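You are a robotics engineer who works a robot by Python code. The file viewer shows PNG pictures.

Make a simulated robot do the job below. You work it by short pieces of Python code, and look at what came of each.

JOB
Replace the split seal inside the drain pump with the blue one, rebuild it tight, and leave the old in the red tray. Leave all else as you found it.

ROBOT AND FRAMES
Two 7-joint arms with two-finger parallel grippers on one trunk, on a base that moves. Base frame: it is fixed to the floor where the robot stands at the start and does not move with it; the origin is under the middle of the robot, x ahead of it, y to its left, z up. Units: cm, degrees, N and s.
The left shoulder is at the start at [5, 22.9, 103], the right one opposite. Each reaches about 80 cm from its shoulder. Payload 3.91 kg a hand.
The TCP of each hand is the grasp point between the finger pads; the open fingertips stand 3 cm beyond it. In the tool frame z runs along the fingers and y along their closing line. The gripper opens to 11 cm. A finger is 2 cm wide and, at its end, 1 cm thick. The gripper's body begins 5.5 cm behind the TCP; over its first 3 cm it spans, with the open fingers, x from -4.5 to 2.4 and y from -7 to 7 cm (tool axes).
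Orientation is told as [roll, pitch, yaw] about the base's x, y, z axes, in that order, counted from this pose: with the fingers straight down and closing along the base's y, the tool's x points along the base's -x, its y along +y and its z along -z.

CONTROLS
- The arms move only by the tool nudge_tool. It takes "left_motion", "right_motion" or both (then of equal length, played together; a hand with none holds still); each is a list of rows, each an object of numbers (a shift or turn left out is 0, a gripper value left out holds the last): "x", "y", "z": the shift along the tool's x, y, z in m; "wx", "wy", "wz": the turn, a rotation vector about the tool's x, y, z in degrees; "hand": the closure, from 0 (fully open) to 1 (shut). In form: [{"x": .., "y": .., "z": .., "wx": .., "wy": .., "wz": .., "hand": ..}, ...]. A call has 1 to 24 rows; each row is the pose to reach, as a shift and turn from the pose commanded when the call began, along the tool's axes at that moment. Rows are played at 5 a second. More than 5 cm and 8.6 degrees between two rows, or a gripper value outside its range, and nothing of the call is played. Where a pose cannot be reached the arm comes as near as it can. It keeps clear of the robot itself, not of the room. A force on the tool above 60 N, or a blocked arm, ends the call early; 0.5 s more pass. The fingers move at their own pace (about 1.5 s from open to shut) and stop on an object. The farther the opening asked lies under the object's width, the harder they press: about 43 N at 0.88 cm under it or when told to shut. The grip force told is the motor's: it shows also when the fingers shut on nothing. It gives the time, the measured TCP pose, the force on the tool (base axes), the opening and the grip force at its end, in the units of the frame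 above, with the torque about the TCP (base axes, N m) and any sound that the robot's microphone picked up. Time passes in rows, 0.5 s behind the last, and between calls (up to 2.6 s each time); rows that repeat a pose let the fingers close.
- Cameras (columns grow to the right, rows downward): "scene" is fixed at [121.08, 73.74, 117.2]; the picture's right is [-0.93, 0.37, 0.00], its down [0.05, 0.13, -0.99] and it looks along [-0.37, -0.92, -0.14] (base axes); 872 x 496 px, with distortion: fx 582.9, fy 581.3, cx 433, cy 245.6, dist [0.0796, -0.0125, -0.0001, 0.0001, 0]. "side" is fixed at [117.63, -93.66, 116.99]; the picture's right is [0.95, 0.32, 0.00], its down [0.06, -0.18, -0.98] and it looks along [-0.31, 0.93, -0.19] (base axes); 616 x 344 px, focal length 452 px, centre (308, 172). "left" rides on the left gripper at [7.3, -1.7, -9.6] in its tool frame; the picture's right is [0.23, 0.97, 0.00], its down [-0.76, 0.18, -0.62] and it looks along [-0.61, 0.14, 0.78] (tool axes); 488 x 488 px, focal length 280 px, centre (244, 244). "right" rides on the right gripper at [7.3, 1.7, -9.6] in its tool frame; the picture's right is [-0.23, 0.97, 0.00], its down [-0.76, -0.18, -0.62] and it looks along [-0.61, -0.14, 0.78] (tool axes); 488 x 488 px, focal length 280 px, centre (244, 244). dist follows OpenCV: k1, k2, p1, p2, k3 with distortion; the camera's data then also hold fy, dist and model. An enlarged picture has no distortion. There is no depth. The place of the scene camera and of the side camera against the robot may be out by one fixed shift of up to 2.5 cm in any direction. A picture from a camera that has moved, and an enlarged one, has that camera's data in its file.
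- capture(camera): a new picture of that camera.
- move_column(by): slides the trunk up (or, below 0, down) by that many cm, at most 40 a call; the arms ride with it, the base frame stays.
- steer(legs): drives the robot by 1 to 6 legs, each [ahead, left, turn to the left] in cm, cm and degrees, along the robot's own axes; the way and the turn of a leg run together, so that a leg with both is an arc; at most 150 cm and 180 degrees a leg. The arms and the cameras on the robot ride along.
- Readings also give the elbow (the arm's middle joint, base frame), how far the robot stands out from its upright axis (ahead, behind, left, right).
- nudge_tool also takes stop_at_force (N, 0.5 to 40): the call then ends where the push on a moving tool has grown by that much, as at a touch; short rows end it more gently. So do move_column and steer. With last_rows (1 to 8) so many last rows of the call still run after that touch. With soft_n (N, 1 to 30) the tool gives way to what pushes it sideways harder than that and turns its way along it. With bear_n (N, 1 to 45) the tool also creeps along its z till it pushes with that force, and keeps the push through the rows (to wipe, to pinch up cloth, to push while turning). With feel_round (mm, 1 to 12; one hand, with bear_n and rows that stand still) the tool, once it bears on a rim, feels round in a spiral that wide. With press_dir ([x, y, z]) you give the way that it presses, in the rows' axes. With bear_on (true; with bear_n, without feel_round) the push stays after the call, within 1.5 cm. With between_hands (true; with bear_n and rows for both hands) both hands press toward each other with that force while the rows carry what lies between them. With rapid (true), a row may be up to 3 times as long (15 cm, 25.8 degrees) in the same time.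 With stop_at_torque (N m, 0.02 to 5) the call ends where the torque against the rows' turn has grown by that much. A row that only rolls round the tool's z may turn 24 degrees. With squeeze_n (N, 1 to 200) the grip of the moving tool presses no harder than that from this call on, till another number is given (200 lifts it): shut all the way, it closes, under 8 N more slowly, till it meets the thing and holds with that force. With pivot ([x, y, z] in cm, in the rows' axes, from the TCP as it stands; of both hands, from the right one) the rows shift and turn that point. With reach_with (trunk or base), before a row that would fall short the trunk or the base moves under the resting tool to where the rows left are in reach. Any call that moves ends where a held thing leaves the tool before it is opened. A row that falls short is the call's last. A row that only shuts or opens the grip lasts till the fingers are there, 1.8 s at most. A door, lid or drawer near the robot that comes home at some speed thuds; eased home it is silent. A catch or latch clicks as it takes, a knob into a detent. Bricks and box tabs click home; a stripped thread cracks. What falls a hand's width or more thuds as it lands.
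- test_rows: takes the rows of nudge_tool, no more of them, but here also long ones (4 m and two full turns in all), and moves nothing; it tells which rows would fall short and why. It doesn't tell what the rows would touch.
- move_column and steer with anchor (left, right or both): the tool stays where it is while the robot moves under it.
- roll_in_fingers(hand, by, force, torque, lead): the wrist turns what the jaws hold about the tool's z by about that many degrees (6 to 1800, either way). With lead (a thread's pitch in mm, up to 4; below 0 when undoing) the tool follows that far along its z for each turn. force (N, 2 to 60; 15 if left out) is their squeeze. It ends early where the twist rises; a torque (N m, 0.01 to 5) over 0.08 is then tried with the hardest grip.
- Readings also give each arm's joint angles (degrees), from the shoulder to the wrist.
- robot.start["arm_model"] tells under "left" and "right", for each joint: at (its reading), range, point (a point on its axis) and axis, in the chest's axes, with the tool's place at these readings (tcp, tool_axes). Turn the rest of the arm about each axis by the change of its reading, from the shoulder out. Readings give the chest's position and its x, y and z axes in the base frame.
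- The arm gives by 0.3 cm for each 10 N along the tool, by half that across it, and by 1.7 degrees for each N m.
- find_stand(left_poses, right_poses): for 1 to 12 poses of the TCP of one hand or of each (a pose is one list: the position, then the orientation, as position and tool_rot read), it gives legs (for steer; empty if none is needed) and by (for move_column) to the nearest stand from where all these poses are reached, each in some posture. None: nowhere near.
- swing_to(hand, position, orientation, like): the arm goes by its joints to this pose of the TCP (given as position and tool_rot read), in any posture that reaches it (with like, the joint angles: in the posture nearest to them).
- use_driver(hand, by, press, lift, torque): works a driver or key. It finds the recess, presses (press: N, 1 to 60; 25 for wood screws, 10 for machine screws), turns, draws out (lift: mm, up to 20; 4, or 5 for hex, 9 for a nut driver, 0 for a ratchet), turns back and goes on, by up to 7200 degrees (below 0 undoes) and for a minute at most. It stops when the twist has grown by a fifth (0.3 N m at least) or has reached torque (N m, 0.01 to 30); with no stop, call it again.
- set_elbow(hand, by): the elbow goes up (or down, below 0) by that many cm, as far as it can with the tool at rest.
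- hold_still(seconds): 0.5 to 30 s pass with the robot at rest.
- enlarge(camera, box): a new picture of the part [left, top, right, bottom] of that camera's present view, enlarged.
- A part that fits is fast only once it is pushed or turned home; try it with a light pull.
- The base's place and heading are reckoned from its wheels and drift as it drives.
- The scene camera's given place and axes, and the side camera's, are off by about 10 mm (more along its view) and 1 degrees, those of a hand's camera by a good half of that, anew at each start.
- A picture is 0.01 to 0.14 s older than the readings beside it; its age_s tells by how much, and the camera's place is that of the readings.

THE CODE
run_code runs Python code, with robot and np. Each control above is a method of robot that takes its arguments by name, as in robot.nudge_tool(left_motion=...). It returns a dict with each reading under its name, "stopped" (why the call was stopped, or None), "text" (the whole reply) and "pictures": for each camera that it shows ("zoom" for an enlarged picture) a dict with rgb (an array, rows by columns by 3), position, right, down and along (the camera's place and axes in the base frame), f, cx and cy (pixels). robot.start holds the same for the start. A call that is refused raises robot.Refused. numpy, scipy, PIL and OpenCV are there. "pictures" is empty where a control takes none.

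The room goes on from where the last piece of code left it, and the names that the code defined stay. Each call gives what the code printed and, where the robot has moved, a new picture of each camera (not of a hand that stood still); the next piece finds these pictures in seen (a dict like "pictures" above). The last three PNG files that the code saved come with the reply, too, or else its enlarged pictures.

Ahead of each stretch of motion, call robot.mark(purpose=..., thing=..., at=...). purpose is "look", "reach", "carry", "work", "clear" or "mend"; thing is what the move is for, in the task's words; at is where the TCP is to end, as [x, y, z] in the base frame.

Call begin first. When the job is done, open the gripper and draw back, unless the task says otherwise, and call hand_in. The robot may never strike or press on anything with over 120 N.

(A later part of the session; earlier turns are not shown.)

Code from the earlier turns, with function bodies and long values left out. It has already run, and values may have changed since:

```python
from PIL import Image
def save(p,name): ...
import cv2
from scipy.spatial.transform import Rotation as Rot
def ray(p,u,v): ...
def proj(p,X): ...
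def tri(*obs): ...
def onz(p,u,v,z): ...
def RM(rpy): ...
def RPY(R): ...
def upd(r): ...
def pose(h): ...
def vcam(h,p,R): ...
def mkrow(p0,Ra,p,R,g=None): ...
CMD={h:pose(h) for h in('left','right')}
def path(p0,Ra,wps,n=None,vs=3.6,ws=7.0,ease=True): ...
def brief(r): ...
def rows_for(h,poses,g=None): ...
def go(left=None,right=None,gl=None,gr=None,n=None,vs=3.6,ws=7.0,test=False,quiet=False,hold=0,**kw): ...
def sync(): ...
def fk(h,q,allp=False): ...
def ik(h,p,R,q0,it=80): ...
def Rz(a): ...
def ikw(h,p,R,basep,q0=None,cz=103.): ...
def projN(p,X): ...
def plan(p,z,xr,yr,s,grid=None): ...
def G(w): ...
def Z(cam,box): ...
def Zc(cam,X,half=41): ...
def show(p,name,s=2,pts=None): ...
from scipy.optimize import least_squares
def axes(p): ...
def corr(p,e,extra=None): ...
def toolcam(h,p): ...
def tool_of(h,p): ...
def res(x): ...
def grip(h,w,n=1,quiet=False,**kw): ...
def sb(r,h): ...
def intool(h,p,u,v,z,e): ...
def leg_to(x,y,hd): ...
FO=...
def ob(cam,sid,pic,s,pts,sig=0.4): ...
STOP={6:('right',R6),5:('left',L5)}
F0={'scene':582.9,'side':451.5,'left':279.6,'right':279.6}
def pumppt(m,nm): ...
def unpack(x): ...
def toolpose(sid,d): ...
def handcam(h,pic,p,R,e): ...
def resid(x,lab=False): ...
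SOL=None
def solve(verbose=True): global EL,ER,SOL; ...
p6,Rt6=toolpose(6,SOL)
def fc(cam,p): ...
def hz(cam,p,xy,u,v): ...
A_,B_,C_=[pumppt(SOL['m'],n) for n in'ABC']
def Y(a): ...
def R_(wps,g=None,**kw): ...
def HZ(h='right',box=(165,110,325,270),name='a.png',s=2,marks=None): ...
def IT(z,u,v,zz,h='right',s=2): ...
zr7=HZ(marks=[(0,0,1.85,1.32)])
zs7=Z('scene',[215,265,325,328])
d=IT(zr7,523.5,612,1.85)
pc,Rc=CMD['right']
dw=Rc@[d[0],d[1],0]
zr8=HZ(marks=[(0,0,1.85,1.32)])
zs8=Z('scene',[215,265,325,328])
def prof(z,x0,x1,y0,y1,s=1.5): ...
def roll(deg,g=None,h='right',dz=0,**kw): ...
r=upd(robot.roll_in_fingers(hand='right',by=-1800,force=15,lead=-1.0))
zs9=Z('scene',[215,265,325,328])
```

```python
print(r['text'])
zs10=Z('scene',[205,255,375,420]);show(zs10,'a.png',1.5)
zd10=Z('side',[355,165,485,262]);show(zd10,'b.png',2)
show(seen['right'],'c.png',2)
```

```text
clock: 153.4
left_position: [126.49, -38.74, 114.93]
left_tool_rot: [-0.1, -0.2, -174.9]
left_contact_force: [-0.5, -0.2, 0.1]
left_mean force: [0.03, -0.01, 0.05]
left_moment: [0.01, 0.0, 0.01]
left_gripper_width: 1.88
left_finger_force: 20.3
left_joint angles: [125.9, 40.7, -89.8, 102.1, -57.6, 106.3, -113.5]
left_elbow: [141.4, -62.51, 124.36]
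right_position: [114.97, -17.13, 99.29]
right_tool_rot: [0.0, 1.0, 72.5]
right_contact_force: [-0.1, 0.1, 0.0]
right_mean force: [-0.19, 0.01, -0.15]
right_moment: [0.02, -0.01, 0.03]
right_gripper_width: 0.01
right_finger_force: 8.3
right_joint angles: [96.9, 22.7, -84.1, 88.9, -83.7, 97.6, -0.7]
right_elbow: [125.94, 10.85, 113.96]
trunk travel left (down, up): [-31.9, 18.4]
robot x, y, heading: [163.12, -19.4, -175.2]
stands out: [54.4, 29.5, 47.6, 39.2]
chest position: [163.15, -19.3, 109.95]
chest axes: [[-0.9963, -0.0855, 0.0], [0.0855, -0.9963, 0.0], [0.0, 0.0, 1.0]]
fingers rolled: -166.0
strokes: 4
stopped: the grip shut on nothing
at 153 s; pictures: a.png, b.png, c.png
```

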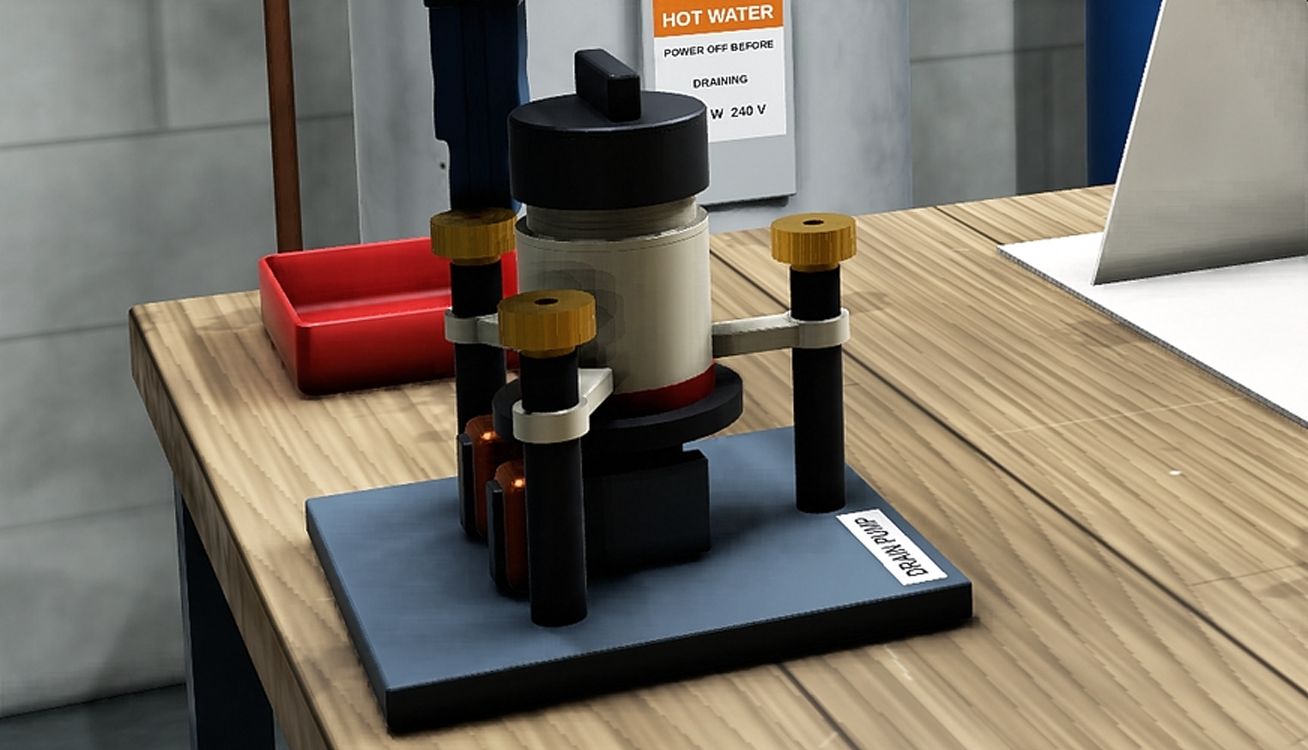

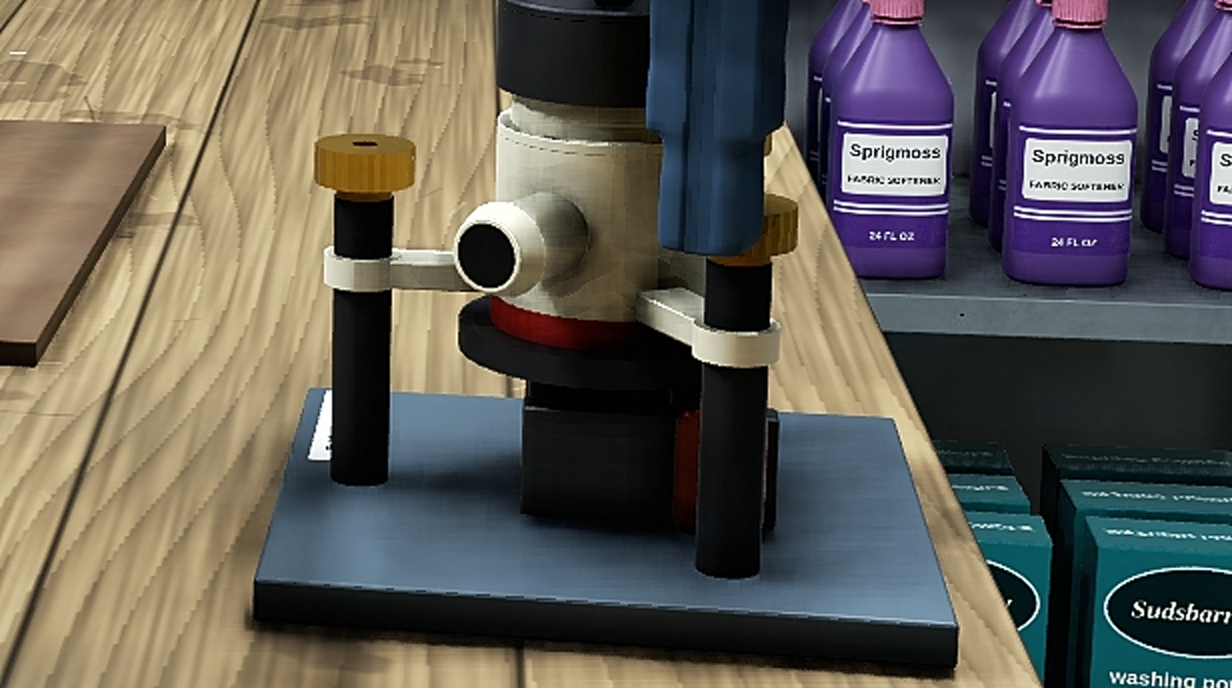

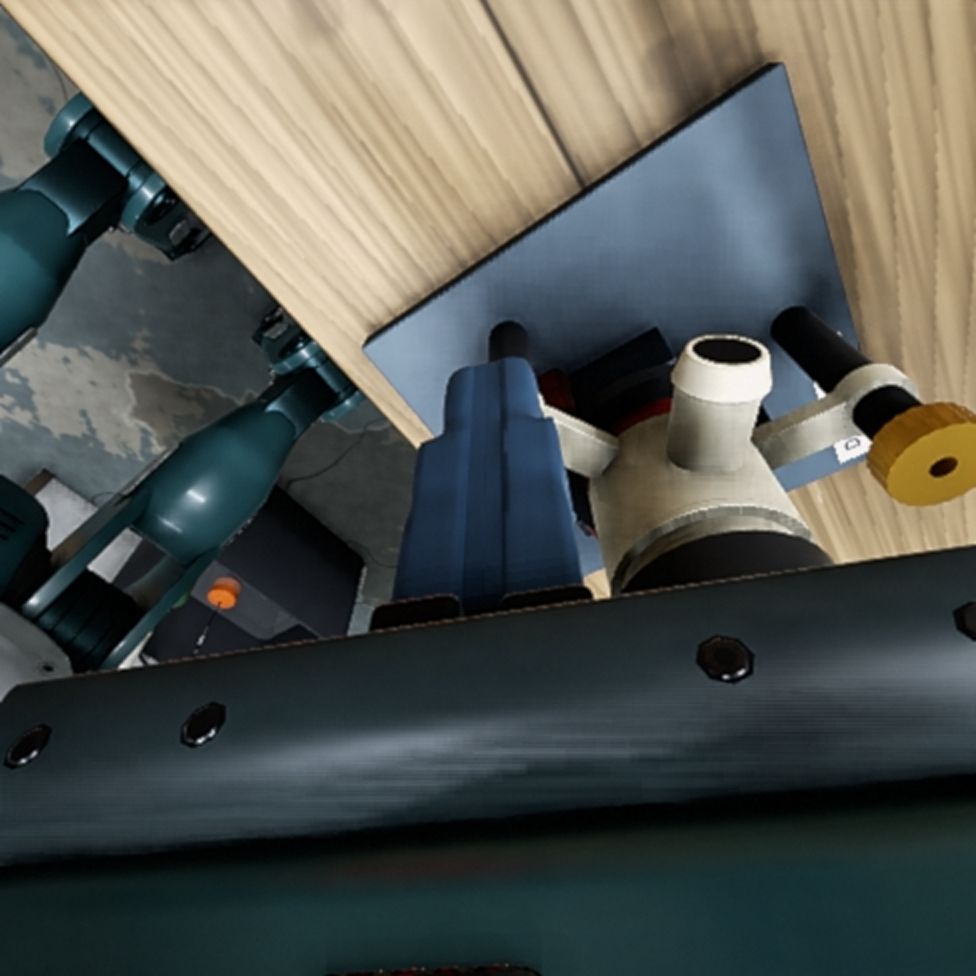

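```python
STOP[7]=('right',zr7);STOP[8]=('right',zr8)
ob('right',7,zr7,2,dict(B=(523.5,612),c3=(17,181)),0.3)
ob('right',8,zr8,2,dict(B=(510,627.5)),0.3)
FO+=[('right',zr7,3.94,1,-1,228/2,491/2),('right',zr7,3.94,-1,-1,300/2,683/2),('right',zr7,3.94,1,1,740/2,381/2)]
FO=[f for f in FO if not(f[0]=='right' and f[2]==10.99 and f[3:5]==(-1,1))]
solve();M0=SOL['m'].copy()
def fitpump(obs,m0,hand=None):
    """obs: (cam,pic,scale,{name:(u,v)}); hand pictures get a pose offset"""
    def rs(x):
        m=m0.copy();m[:3]=x[:3];r=[x[3:6]/0.1,x[6:9]/0.12]
        for cam,pic,s,pts in obs:
            if cam in('left','right'):
                p,R=tool_of(cam,pic);c=handcam(cam,pic,p+x[3:6],Rot.from_rotvec(np.radians(x[6:9])).as_matrix()@R,SOL[cam])
            else:c=fc(cam,pic)
            for nm,(u,v) in pts.items():
                r.append((proj(c,pumppt(m,nm))-[(u+.5)/s-.5,(v+.5)/s-.5])/(pic['f']/F0[cam])/0.4)
        return np.concatenate(r)
    s=least_squares(rs,np.r_[m0[:3],np.zeros(6)],loss='soft_l1',f_scale=2);m=m0.copy();m[:3]=s.x[:3];print('pump',s.x[:3],'hand off',s.x[3:],'max res',np.abs(s.fun).max().round(1))
    return m,s.x[3:]
R10=seen['right']
M1,off=fitpump([('scene',zs10,1.5,dict(A=(813,222),C=(546,301),c1=(971,586),c2=(386,692),c3=(307,501))),('scene',zs9,1.5,dict(C=(613,667))),
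 ('side',zd10,2,dict(A=(365,144),c4=(254,581),c3=(957,627),c2=(894,420),c1=(309,388))),('right',R10,2,dict(A=(942,467),c3=(364,347),c4=(782,66)))],M0)
A_,B_,C_=[pumppt(M1,n) for n in'ABC'];O_=M1[:2];print(A_,B_,C_)
pt,Rt=tool_of('right',R10);pt=pt+off[:3];print(pt,RPY(Rt),Rt.T@(B_-pt))
print('nut B top',hz('scene',zs9,B_,423/1.5,445/1.5),'nut C top',hz('scene',zs9,C_,613/1.5,667/1.5), 'B before',hz('scene',zs7,pumppt(M0,'B'),479/1.5,424/1.5),'C before',hz('scene',zs7,pumppt(M0,'C'),668/1.5,633/1.5))
```

```text
left [ 0.    0.23  0.11 -0.1  -0.14  0.59] +- [0.06 0.07 0.06 0.26 0.22 0.14]
right [-0.13  0.14  0.55 -0.49 -0.3   0.18] +- [0.05 0.06 0.05 0.21 0.19 0.12]
scene [-5.73 -0.37 -0.18 -0.35  2.85  0.29] +- [0.42 0.3  0.52 0.19 0.26 0.13]
side [-3.33  1.05  0.18  0.2   2.94  1.45] +- [0.42 0.31 0.45 0.2  0.28 0.16]
fg [0.09 0.95 3.  ] +- [0.01 0.01 0.03]
m [111.35 -10.78   2.36   6.35  97.02  87.52   8.45   8.33   8.32 102.7 ] +- [0.07 0.08 0.2  0.04 0.09 0.13 0.06 0.05 0.05 0.09]
6 [ 0.12  0.05 -0.04 -0.05  0.03 -0.05] +- [0.07 0.07 0.08 0.11 0.11 0.12]
5 [-0.05  0.02  0.04  0.04  0.    0.07] +- [0.09 0.09 0.1  0.12 0.12 0.12]
7 [ 0.01 -0.05 -0.03  0.01 -0.05  0.02] +- [0.07 0.07 0.08 0.12 0.11 0.12]
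8 [-0.06 -0.02  0.03 -0.    0.    0.  ] +- [0.08 0.06 0.09 0.12 0.12 0.12]
cost 20.793337015808575 []
pump [112.19  -9.54   2.38] hand off [-0.02  0.    0.1  -0.04  0.04  0.03] max res 3.5
[105.85  -9.8   97.02] [115.59 -14.9   97.02] [115.14  -3.92  97.02]
[114.91 -17.07  99.44] [-0.    0.96 72.57] [-2.32 -0.    2.39]
nut B top (np.float64(97.08), np.float64(-0.01)) nut C top (np.float64(97.02), np.float64(-0.05)) B before (np.float64(96.99), np.float64(-0.0)) C before (np.float64(97.0), np.float64(-0.01))
at 153 s; pictures: none, as the robot has not moved
```

```python
for rows in([dict(wz=-23.*i,z=-0.0001*i) for i in range(1,5)],[dict(wz=-23.*i,z=-0.001*i,hand=0.7) for i in range(1,5)]):
    try:print(robot.test_rows(right_motion=rows)['text'])
    except robot.Refused as e:print('refused',e)
CMD['right']=(pt,Rt)
robot.mark(purpose='mend',thing='first thumb nut',at=[115.6,-14.9,98.9])
r=grip('right',3.8)
r=R_([(B_[0],B_[1],98.93,75)],n=5)
zr11=HZ(marks=[(0,0,1.85,1.32)])
```

```text
every row is in reach
every row is in reach
t 154.4 right | position: [114.97, -17.14, 99.29] tool_rot: [0.0, 1.0, 72.5] contact_force: [-0.1, -0.5, 0.0] moment: [0.02, -0.02, -0.03] gripper_width: 3.8 finger_force: 0.1 | stopped: None | 
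t 155.9 right | position: [115.67, -14.88, 98.76] tool_rot: [-0.1, 0.3, 75.0] contact_force: [0.2, 0.8, -0.5] moment: [0.02, -0.04, 0.03] gripper_width: 3.8 finger_force: 0.0 | stopped: None |
at 156 s; pictures: scene, right, side, a.png
```

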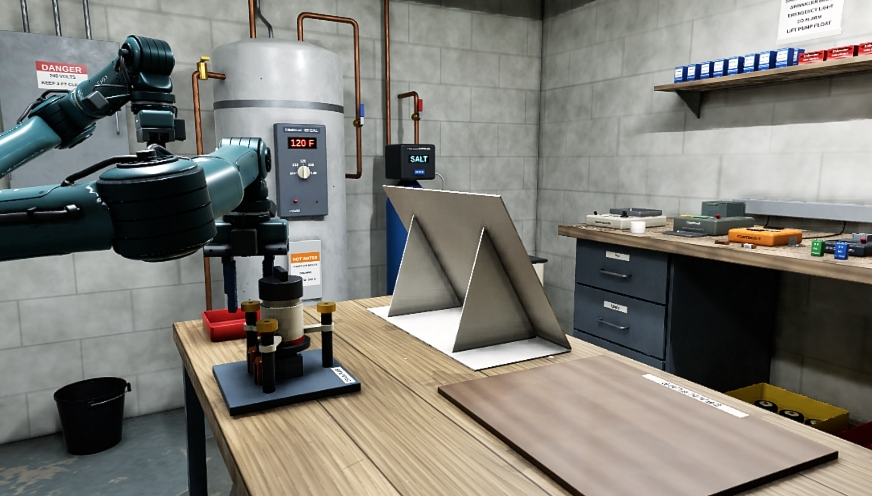

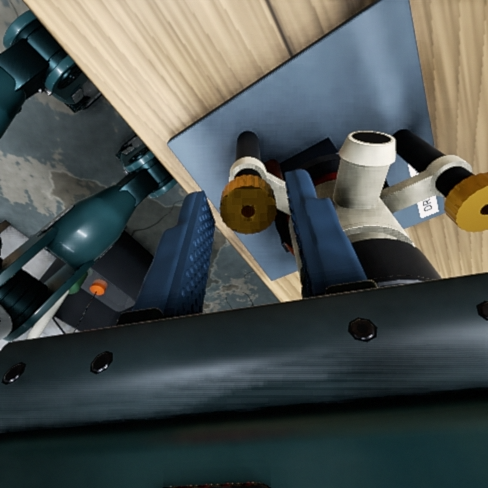

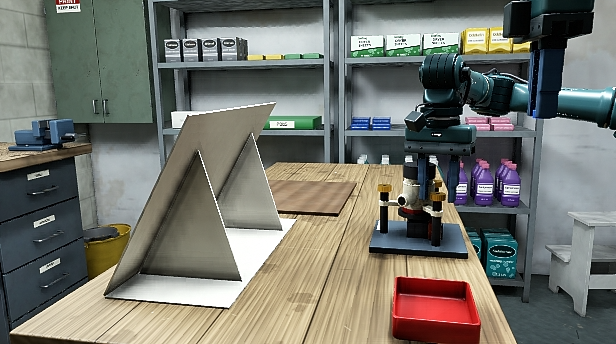

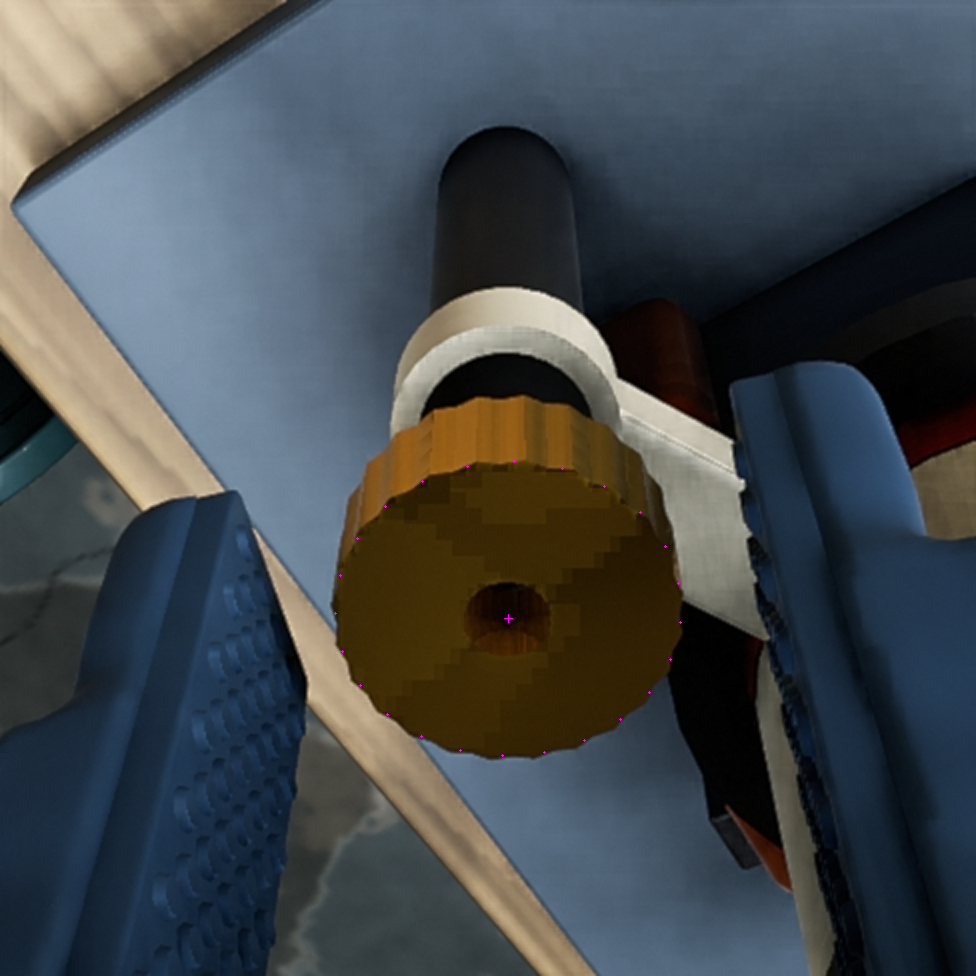

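```python
robot.mark(purpose='work',thing='first thumb nut',at=[115.6,-14.9,99.5])
def N(rows,h='right',show_=True,**kw):
    r=upd(robot.nudge_tool(**{h+'_motion':rows},**kw))
    if r['stopped'] is None and not any(k in kw for k in('bear_n','soft_n')):
        l=rows[-1];p,R=CMD[h]
        CMD[h]=(p+100*R@np.array([l.get('x',0),l.get('y',0),l.get('z',0)]),R@Rot.from_rotvec(np.radians([l.get('wx',0),l.get('wy',0),l.get('wz',0)])).as_matrix())
    if show_:
        print('t',r['clock'],'p',r[h+'_position'],'rot',r[h+'_tool_rot'],'F',r.get(h+'_mean force',r[h+'_contact_force']),'M',r[h+'_moment'],'w',r[h+'_gripper_width'],'fg',r[h+'_finger_force'],r['stopped'] or '',*[l for l in r['text'].split('\n') if not l.startswith(('clock','chest','stands out','left_','right_','trunk','robot x','left joints','right joints'))])
    return r
gs=float(G(2.15));go_=float(G(3.4))
r=N([dict(hand=gs)],squeeze_n=25)
r=N([dict(wz=-23.*i) for i in(1,2,3,4,4,4)],stop_at_torque=0.4)
zr12=HZ(marks=[(0,0,1.85,1.32)])
zs12=Z('scene',[215,265,325,328]);show(zs12,'b.png',1.5)
```

```text
t 156.6 p [115.66, -14.88, 98.76] rot [-0.1, 0.3, 75.0] F [0.3, 0.18, 0.21] M [-0.01, 0.02, 0.01] w 2.61 fg 23.0 
t 158.0 p [115.65, -14.89, 98.79] rot [0.2, 0.1, 166.9] F [0.0, 0.3, 0.26] M [-0.06, 0.02, -0.03] w 2.57 fg 22.2
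at 158 s; pictures: scene, right, side, a.png, b.png
```

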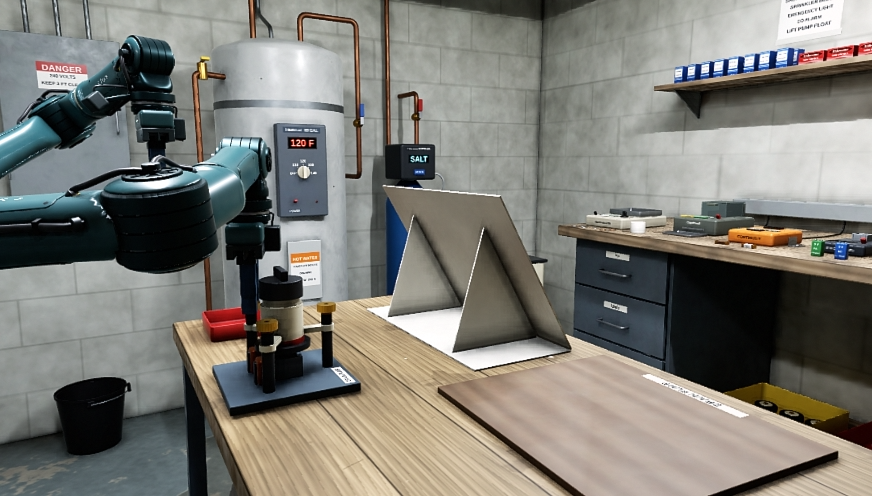

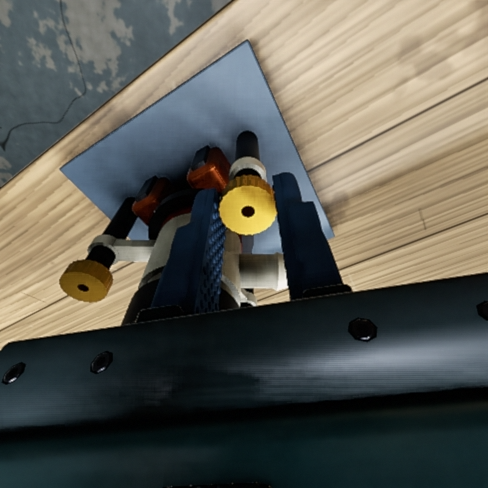

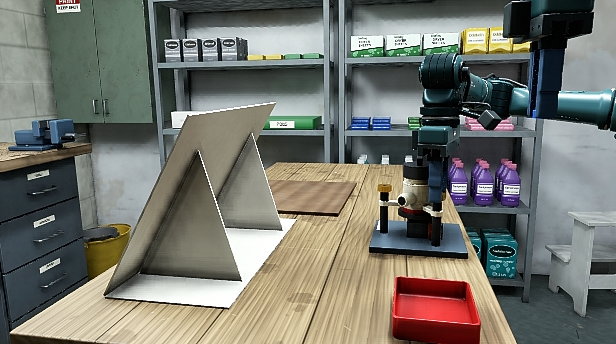

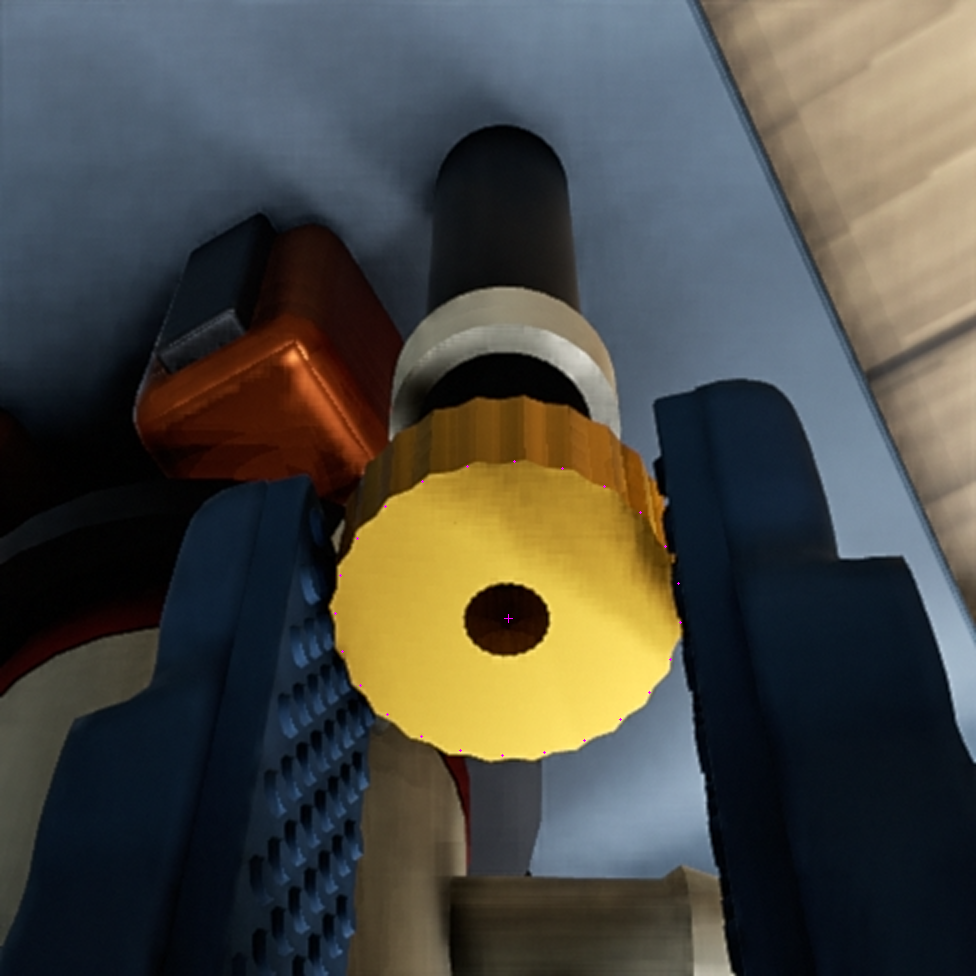

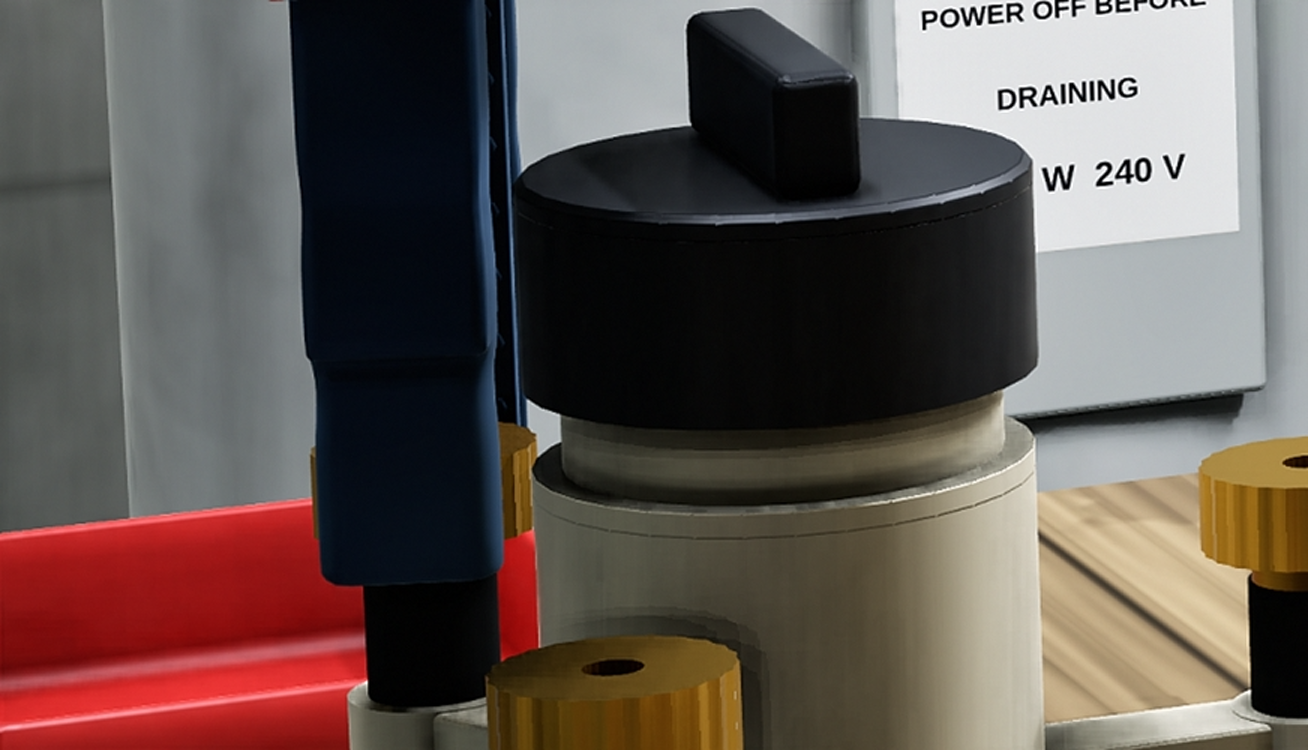

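```python
def ramp(total):
    a=abs(total);n=int(np.ceil(a/23.5))+1
    w=np.ones(n);w[0]=0.65;w[-1]=0.45
    if (w/w.sum()*a).max()>23.8:w=np.ones(n)
    return np.sign(total)*np.cumsum(w)/w.sum()*a
def yaw_of(h='right'):return RPY(CMD[h][1])[2]
def wrap(a):return (a+180)%360-180
def stroke(y0,y1,z0,z1,wo=3.4,ws=2.15,hold=2,first=False,**kw):
    """open, wind to yaw y0 / height z0, shut, turn to y1 / z1"""
    p,R=CMD['right'];y=yaw_of();rows=[];b=0;dz0=0
    if not first:
        b=-wrap(y0-y);dz0=-(z0-p[2])/100
        rows.append(dict(hand=float(G(wo))))
        for a in ramp(b):rows.append(dict(wz=float(a),z=float(dz0*a/b),hand=float(G(wo))))
    rows.append(dict(wz=float(b),z=float(dz0),hand=float(G(ws))))
    t=-(y1-y0);dz1=-(z1-z0)/100
    for a in ramp(t):rows.append(dict(wz=float(b+a),z=float(dz0+dz1*a/t),hand=float(G(ws))))
    rows+=[rows[-1]]*hold
    return N(rows,**kw)
zg=98.95;pitch=0.1;turned=348
for i in range(4):
    r=stroke(65,180,zg,zg+pitch*115/360+0.06);zg+=pitch*115/360;turned+=115
    if r['stopped'] or r['right_mean force'][2]>-0.8 or np.hypot(*r['right_mean force'][:2])>4:break
zr13=HZ(marks=[(0,0,1.85,1.32)])
zs13=Z('side',[405,175,465,209]);show(zs13,'b.png',2)
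```

```text
t 162.6 p [115.71, -14.91, 98.81] rot [0.2, 0.1, -179.9] F [1.16, 2.05, 0.15] M [0.15, -0.07, 0.01] w 2.58 fg 20.9
at 163 s; pictures: scene, right, side, a.png, b.png
```

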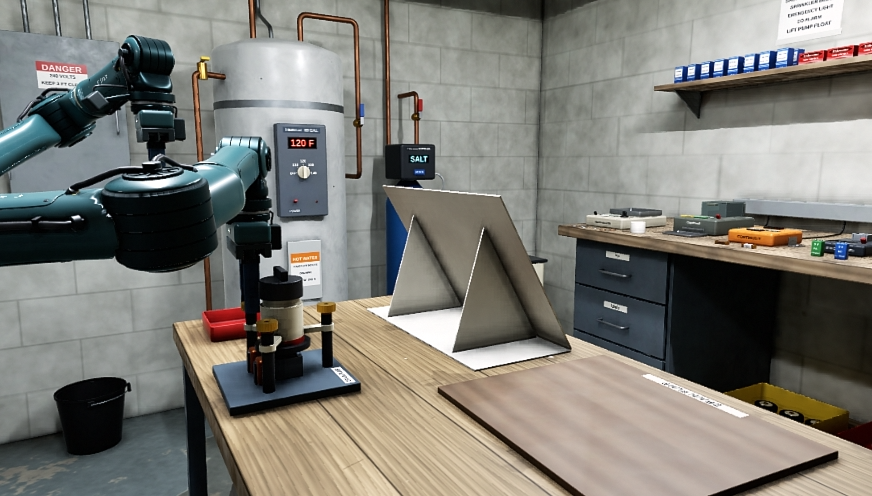

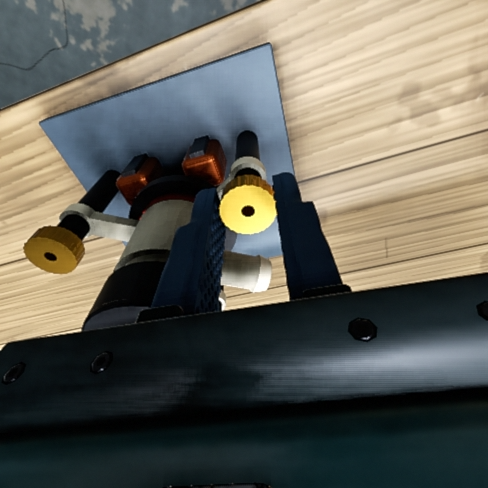

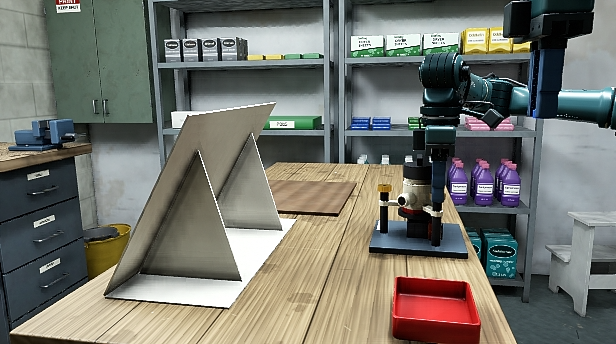

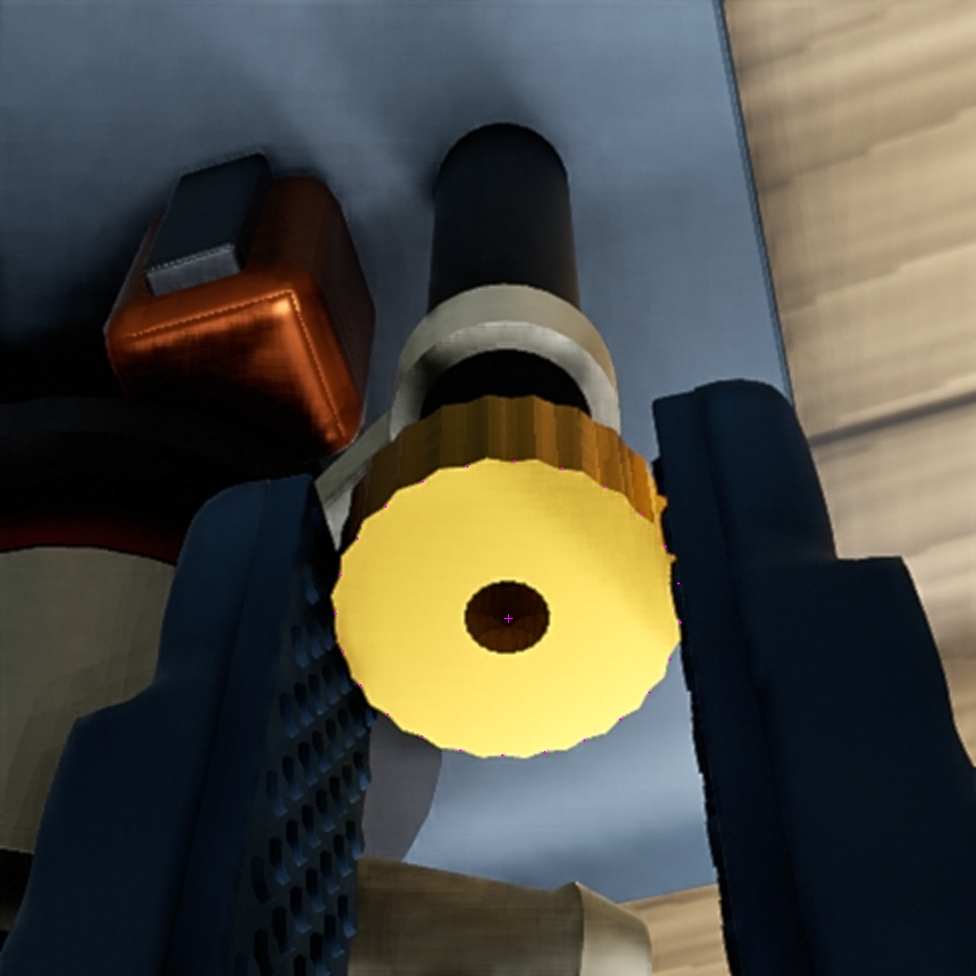

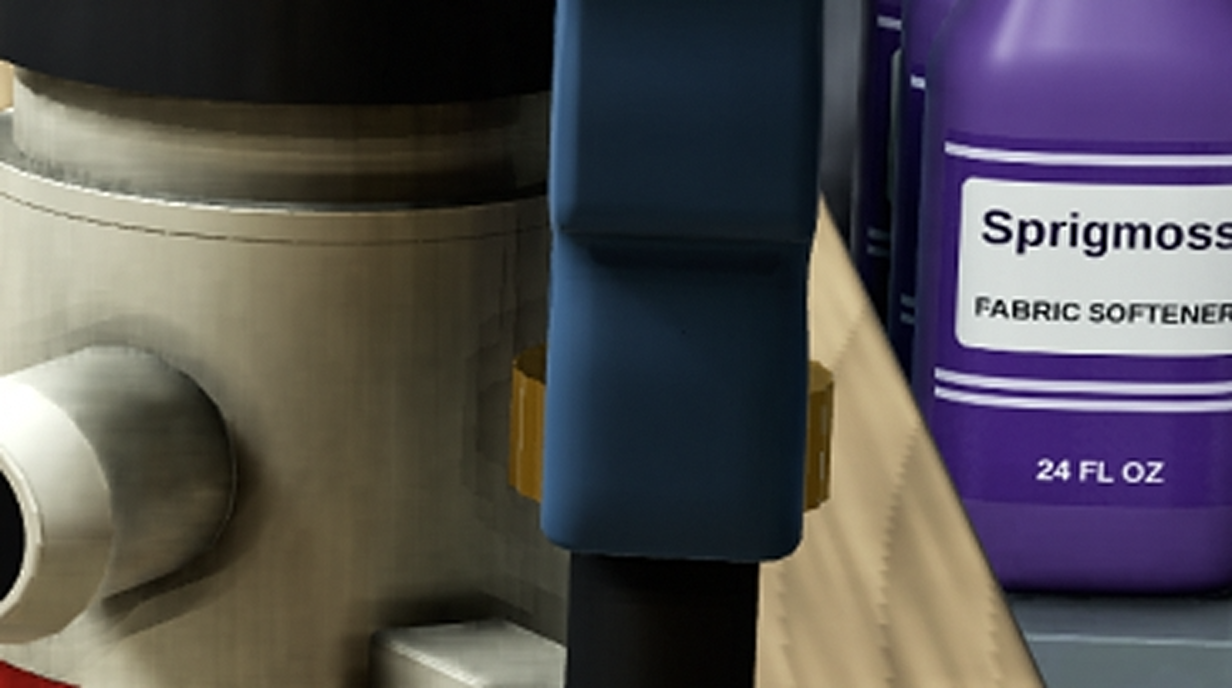

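```python
print(hz('side',zs13,B_,511/2,368/2),hz('side',zs13,B_,833/2,377/2),hz('side',zs13,B_,509/2,484/2),hz('side',zs13,B_,830/2,496/2))
for i in range(3):
    r=stroke(65,180,zg,zg+pitch*115/360+0.2);zg+=pitch*115/360;turned+=115
    if r['stopped'] or r['right_mean force'][2]>-0.8 or np.hypot(*r['right_mean force'][:2])>4:break
zr13=HZ(marks=[(0,0,1.85,1.32)])
zs14=Z('side',[405,175,465,209]);show(zs14,'b.png',2)
```

```text
(np.float64(97.05), np.float64(1.34)) (np.float64(97.11), np.float64(-1.33)) (np.float64(96.01), np.float64(1.32)) (np.float64(96.06), np.float64(-1.34))
t 167.0 p [115.73, -14.85, 98.85] rot [0.0, 0.3, -179.8] F [3.59, 1.22, -1.32] M [0.01, -0.05, -0.05] w 2.6 fg 21.2 
t 171.9 p [115.74, -14.85, 98.82] rot [0.0, 0.3, -179.7] F [2.93, 1.68, -4.54] M [0.06, -0.1, -0.03] w 2.6 fg 20.9 
t 176.8 p [115.68, -14.85, 98.9] rot [0.1, 0.2, 179.8] F [0.56, 0.02, -4.89] M [0.01, 0.06, 0.03] w 2.61 fg 21.0
at 177 s; pictures: scene, side, a.png, b.png
```

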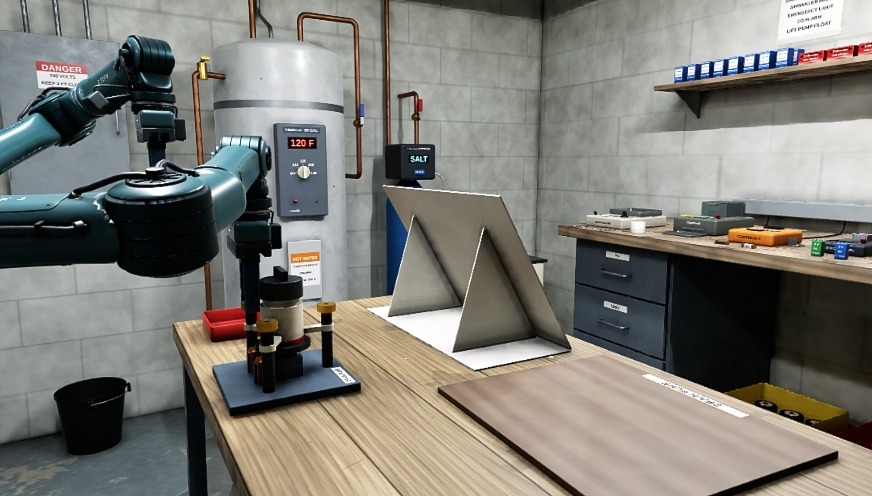

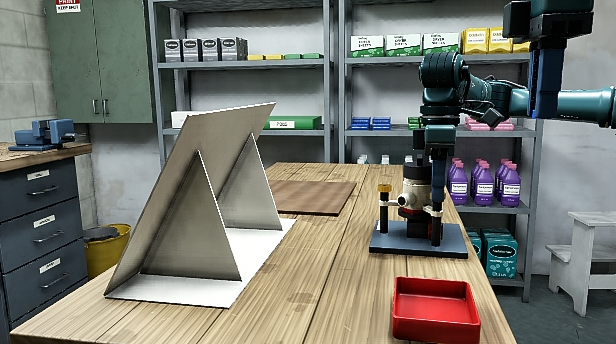

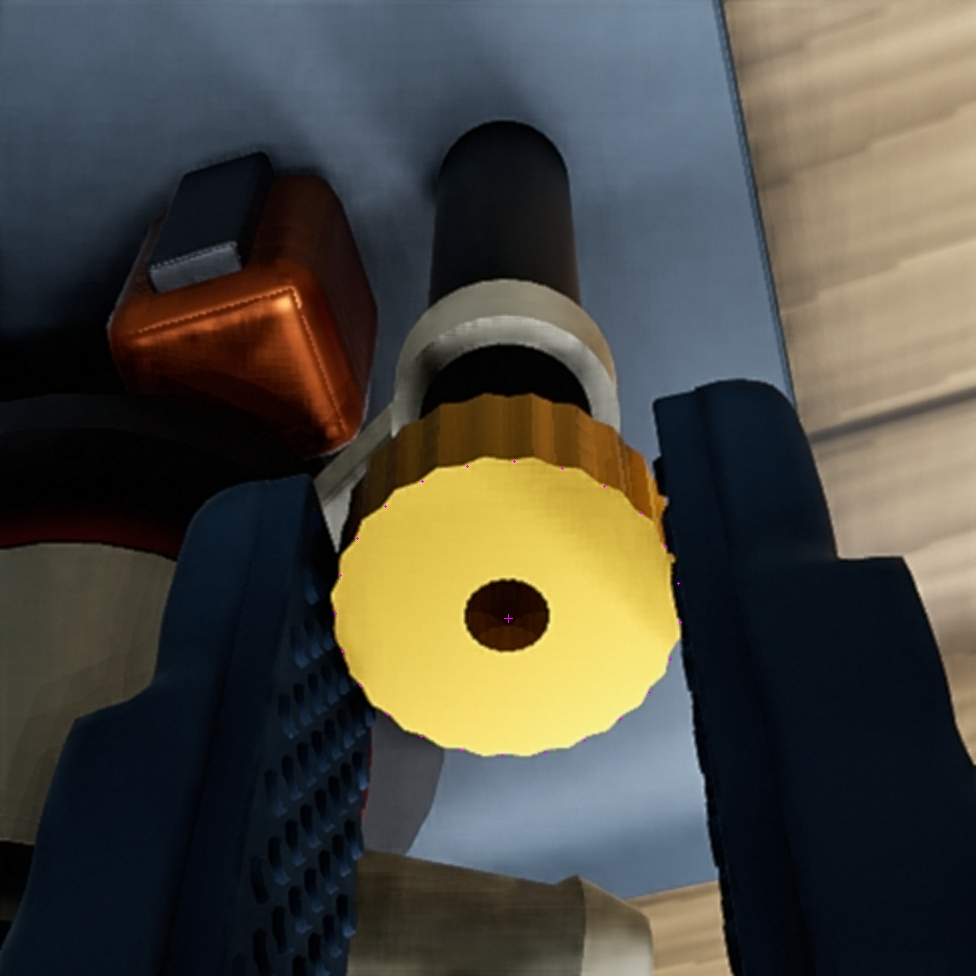

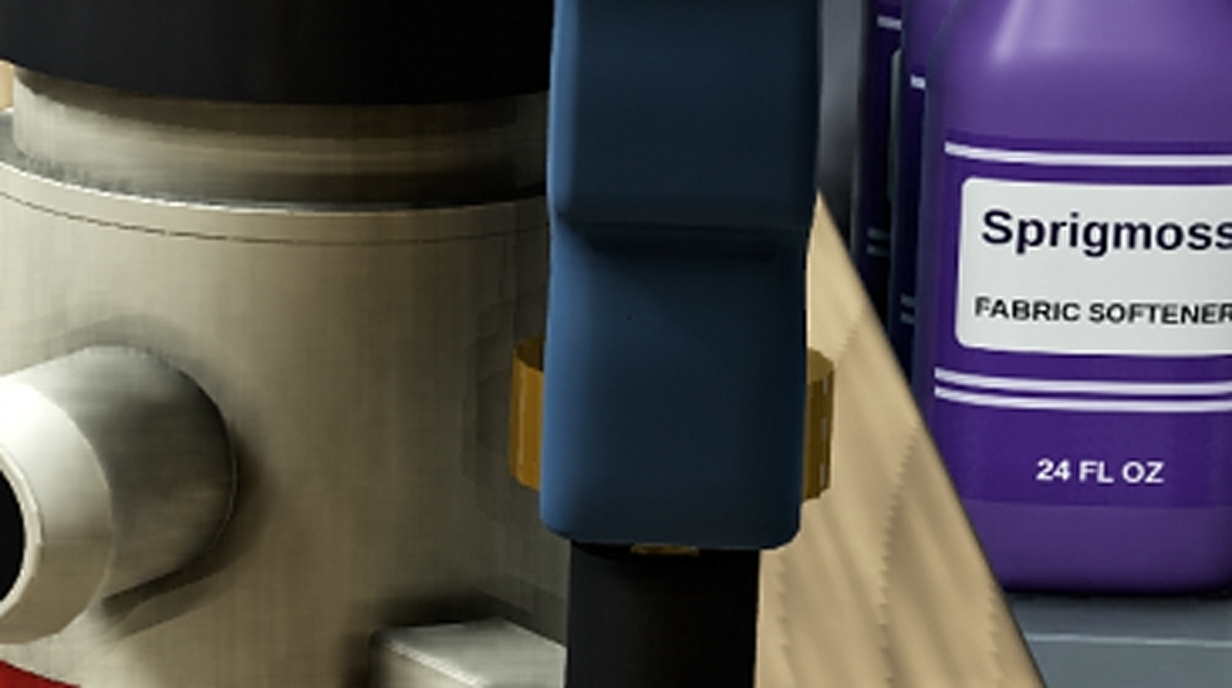

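```python
for i in range(14):
    r=stroke(65,180,zg,zg+pitch*115/360+0.19);zg+=pitch*115/360;turned+=115
    if r['stopped'] or r['right_mean force'][2]>-0.9 or np.hypot(*r['right_mean force'][:2])>6:break
print(turned,zg)
zr13=HZ(marks=[(0,0,1.85,1.32)])
zs14=Z('side',[405,175,465,209]);show(zs14,'b.png',2)
```

```text
t 181.3 p [115.68, -14.85, 98.88] rot [0.1, 0.4, 179.8] F [1.12, -0.51, -3.54] M [-0.02, 0.04, 0.01] w 2.56 fg 20.4 
t 185.7 p [115.64, -14.9, 99.04] rot [0.2, 0.0, -179.9] F [-3.37, -0.99, -2.17] M [-0.01, 0.01, -0.06] w 2.56 fg 17.1 
t 190.5 p [115.79, -14.88, 99.02] rot [0.0, 0.2, -179.9] F [2.38, -0.25, -3.81] M [-0.03, -0.02, -0.01] w 2.59 fg 21.6 
t 195.3 p [115.8, -14.88, 99.06] rot [0.2, 0.4, 179.6] F [2.89, 1.41, -0.54] M [0.11, -0.07, -0.03] w 2.6 fg 19.2 
1268 99.20555555555559
at 195 s; pictures: scene, side, a.png, b.png
```

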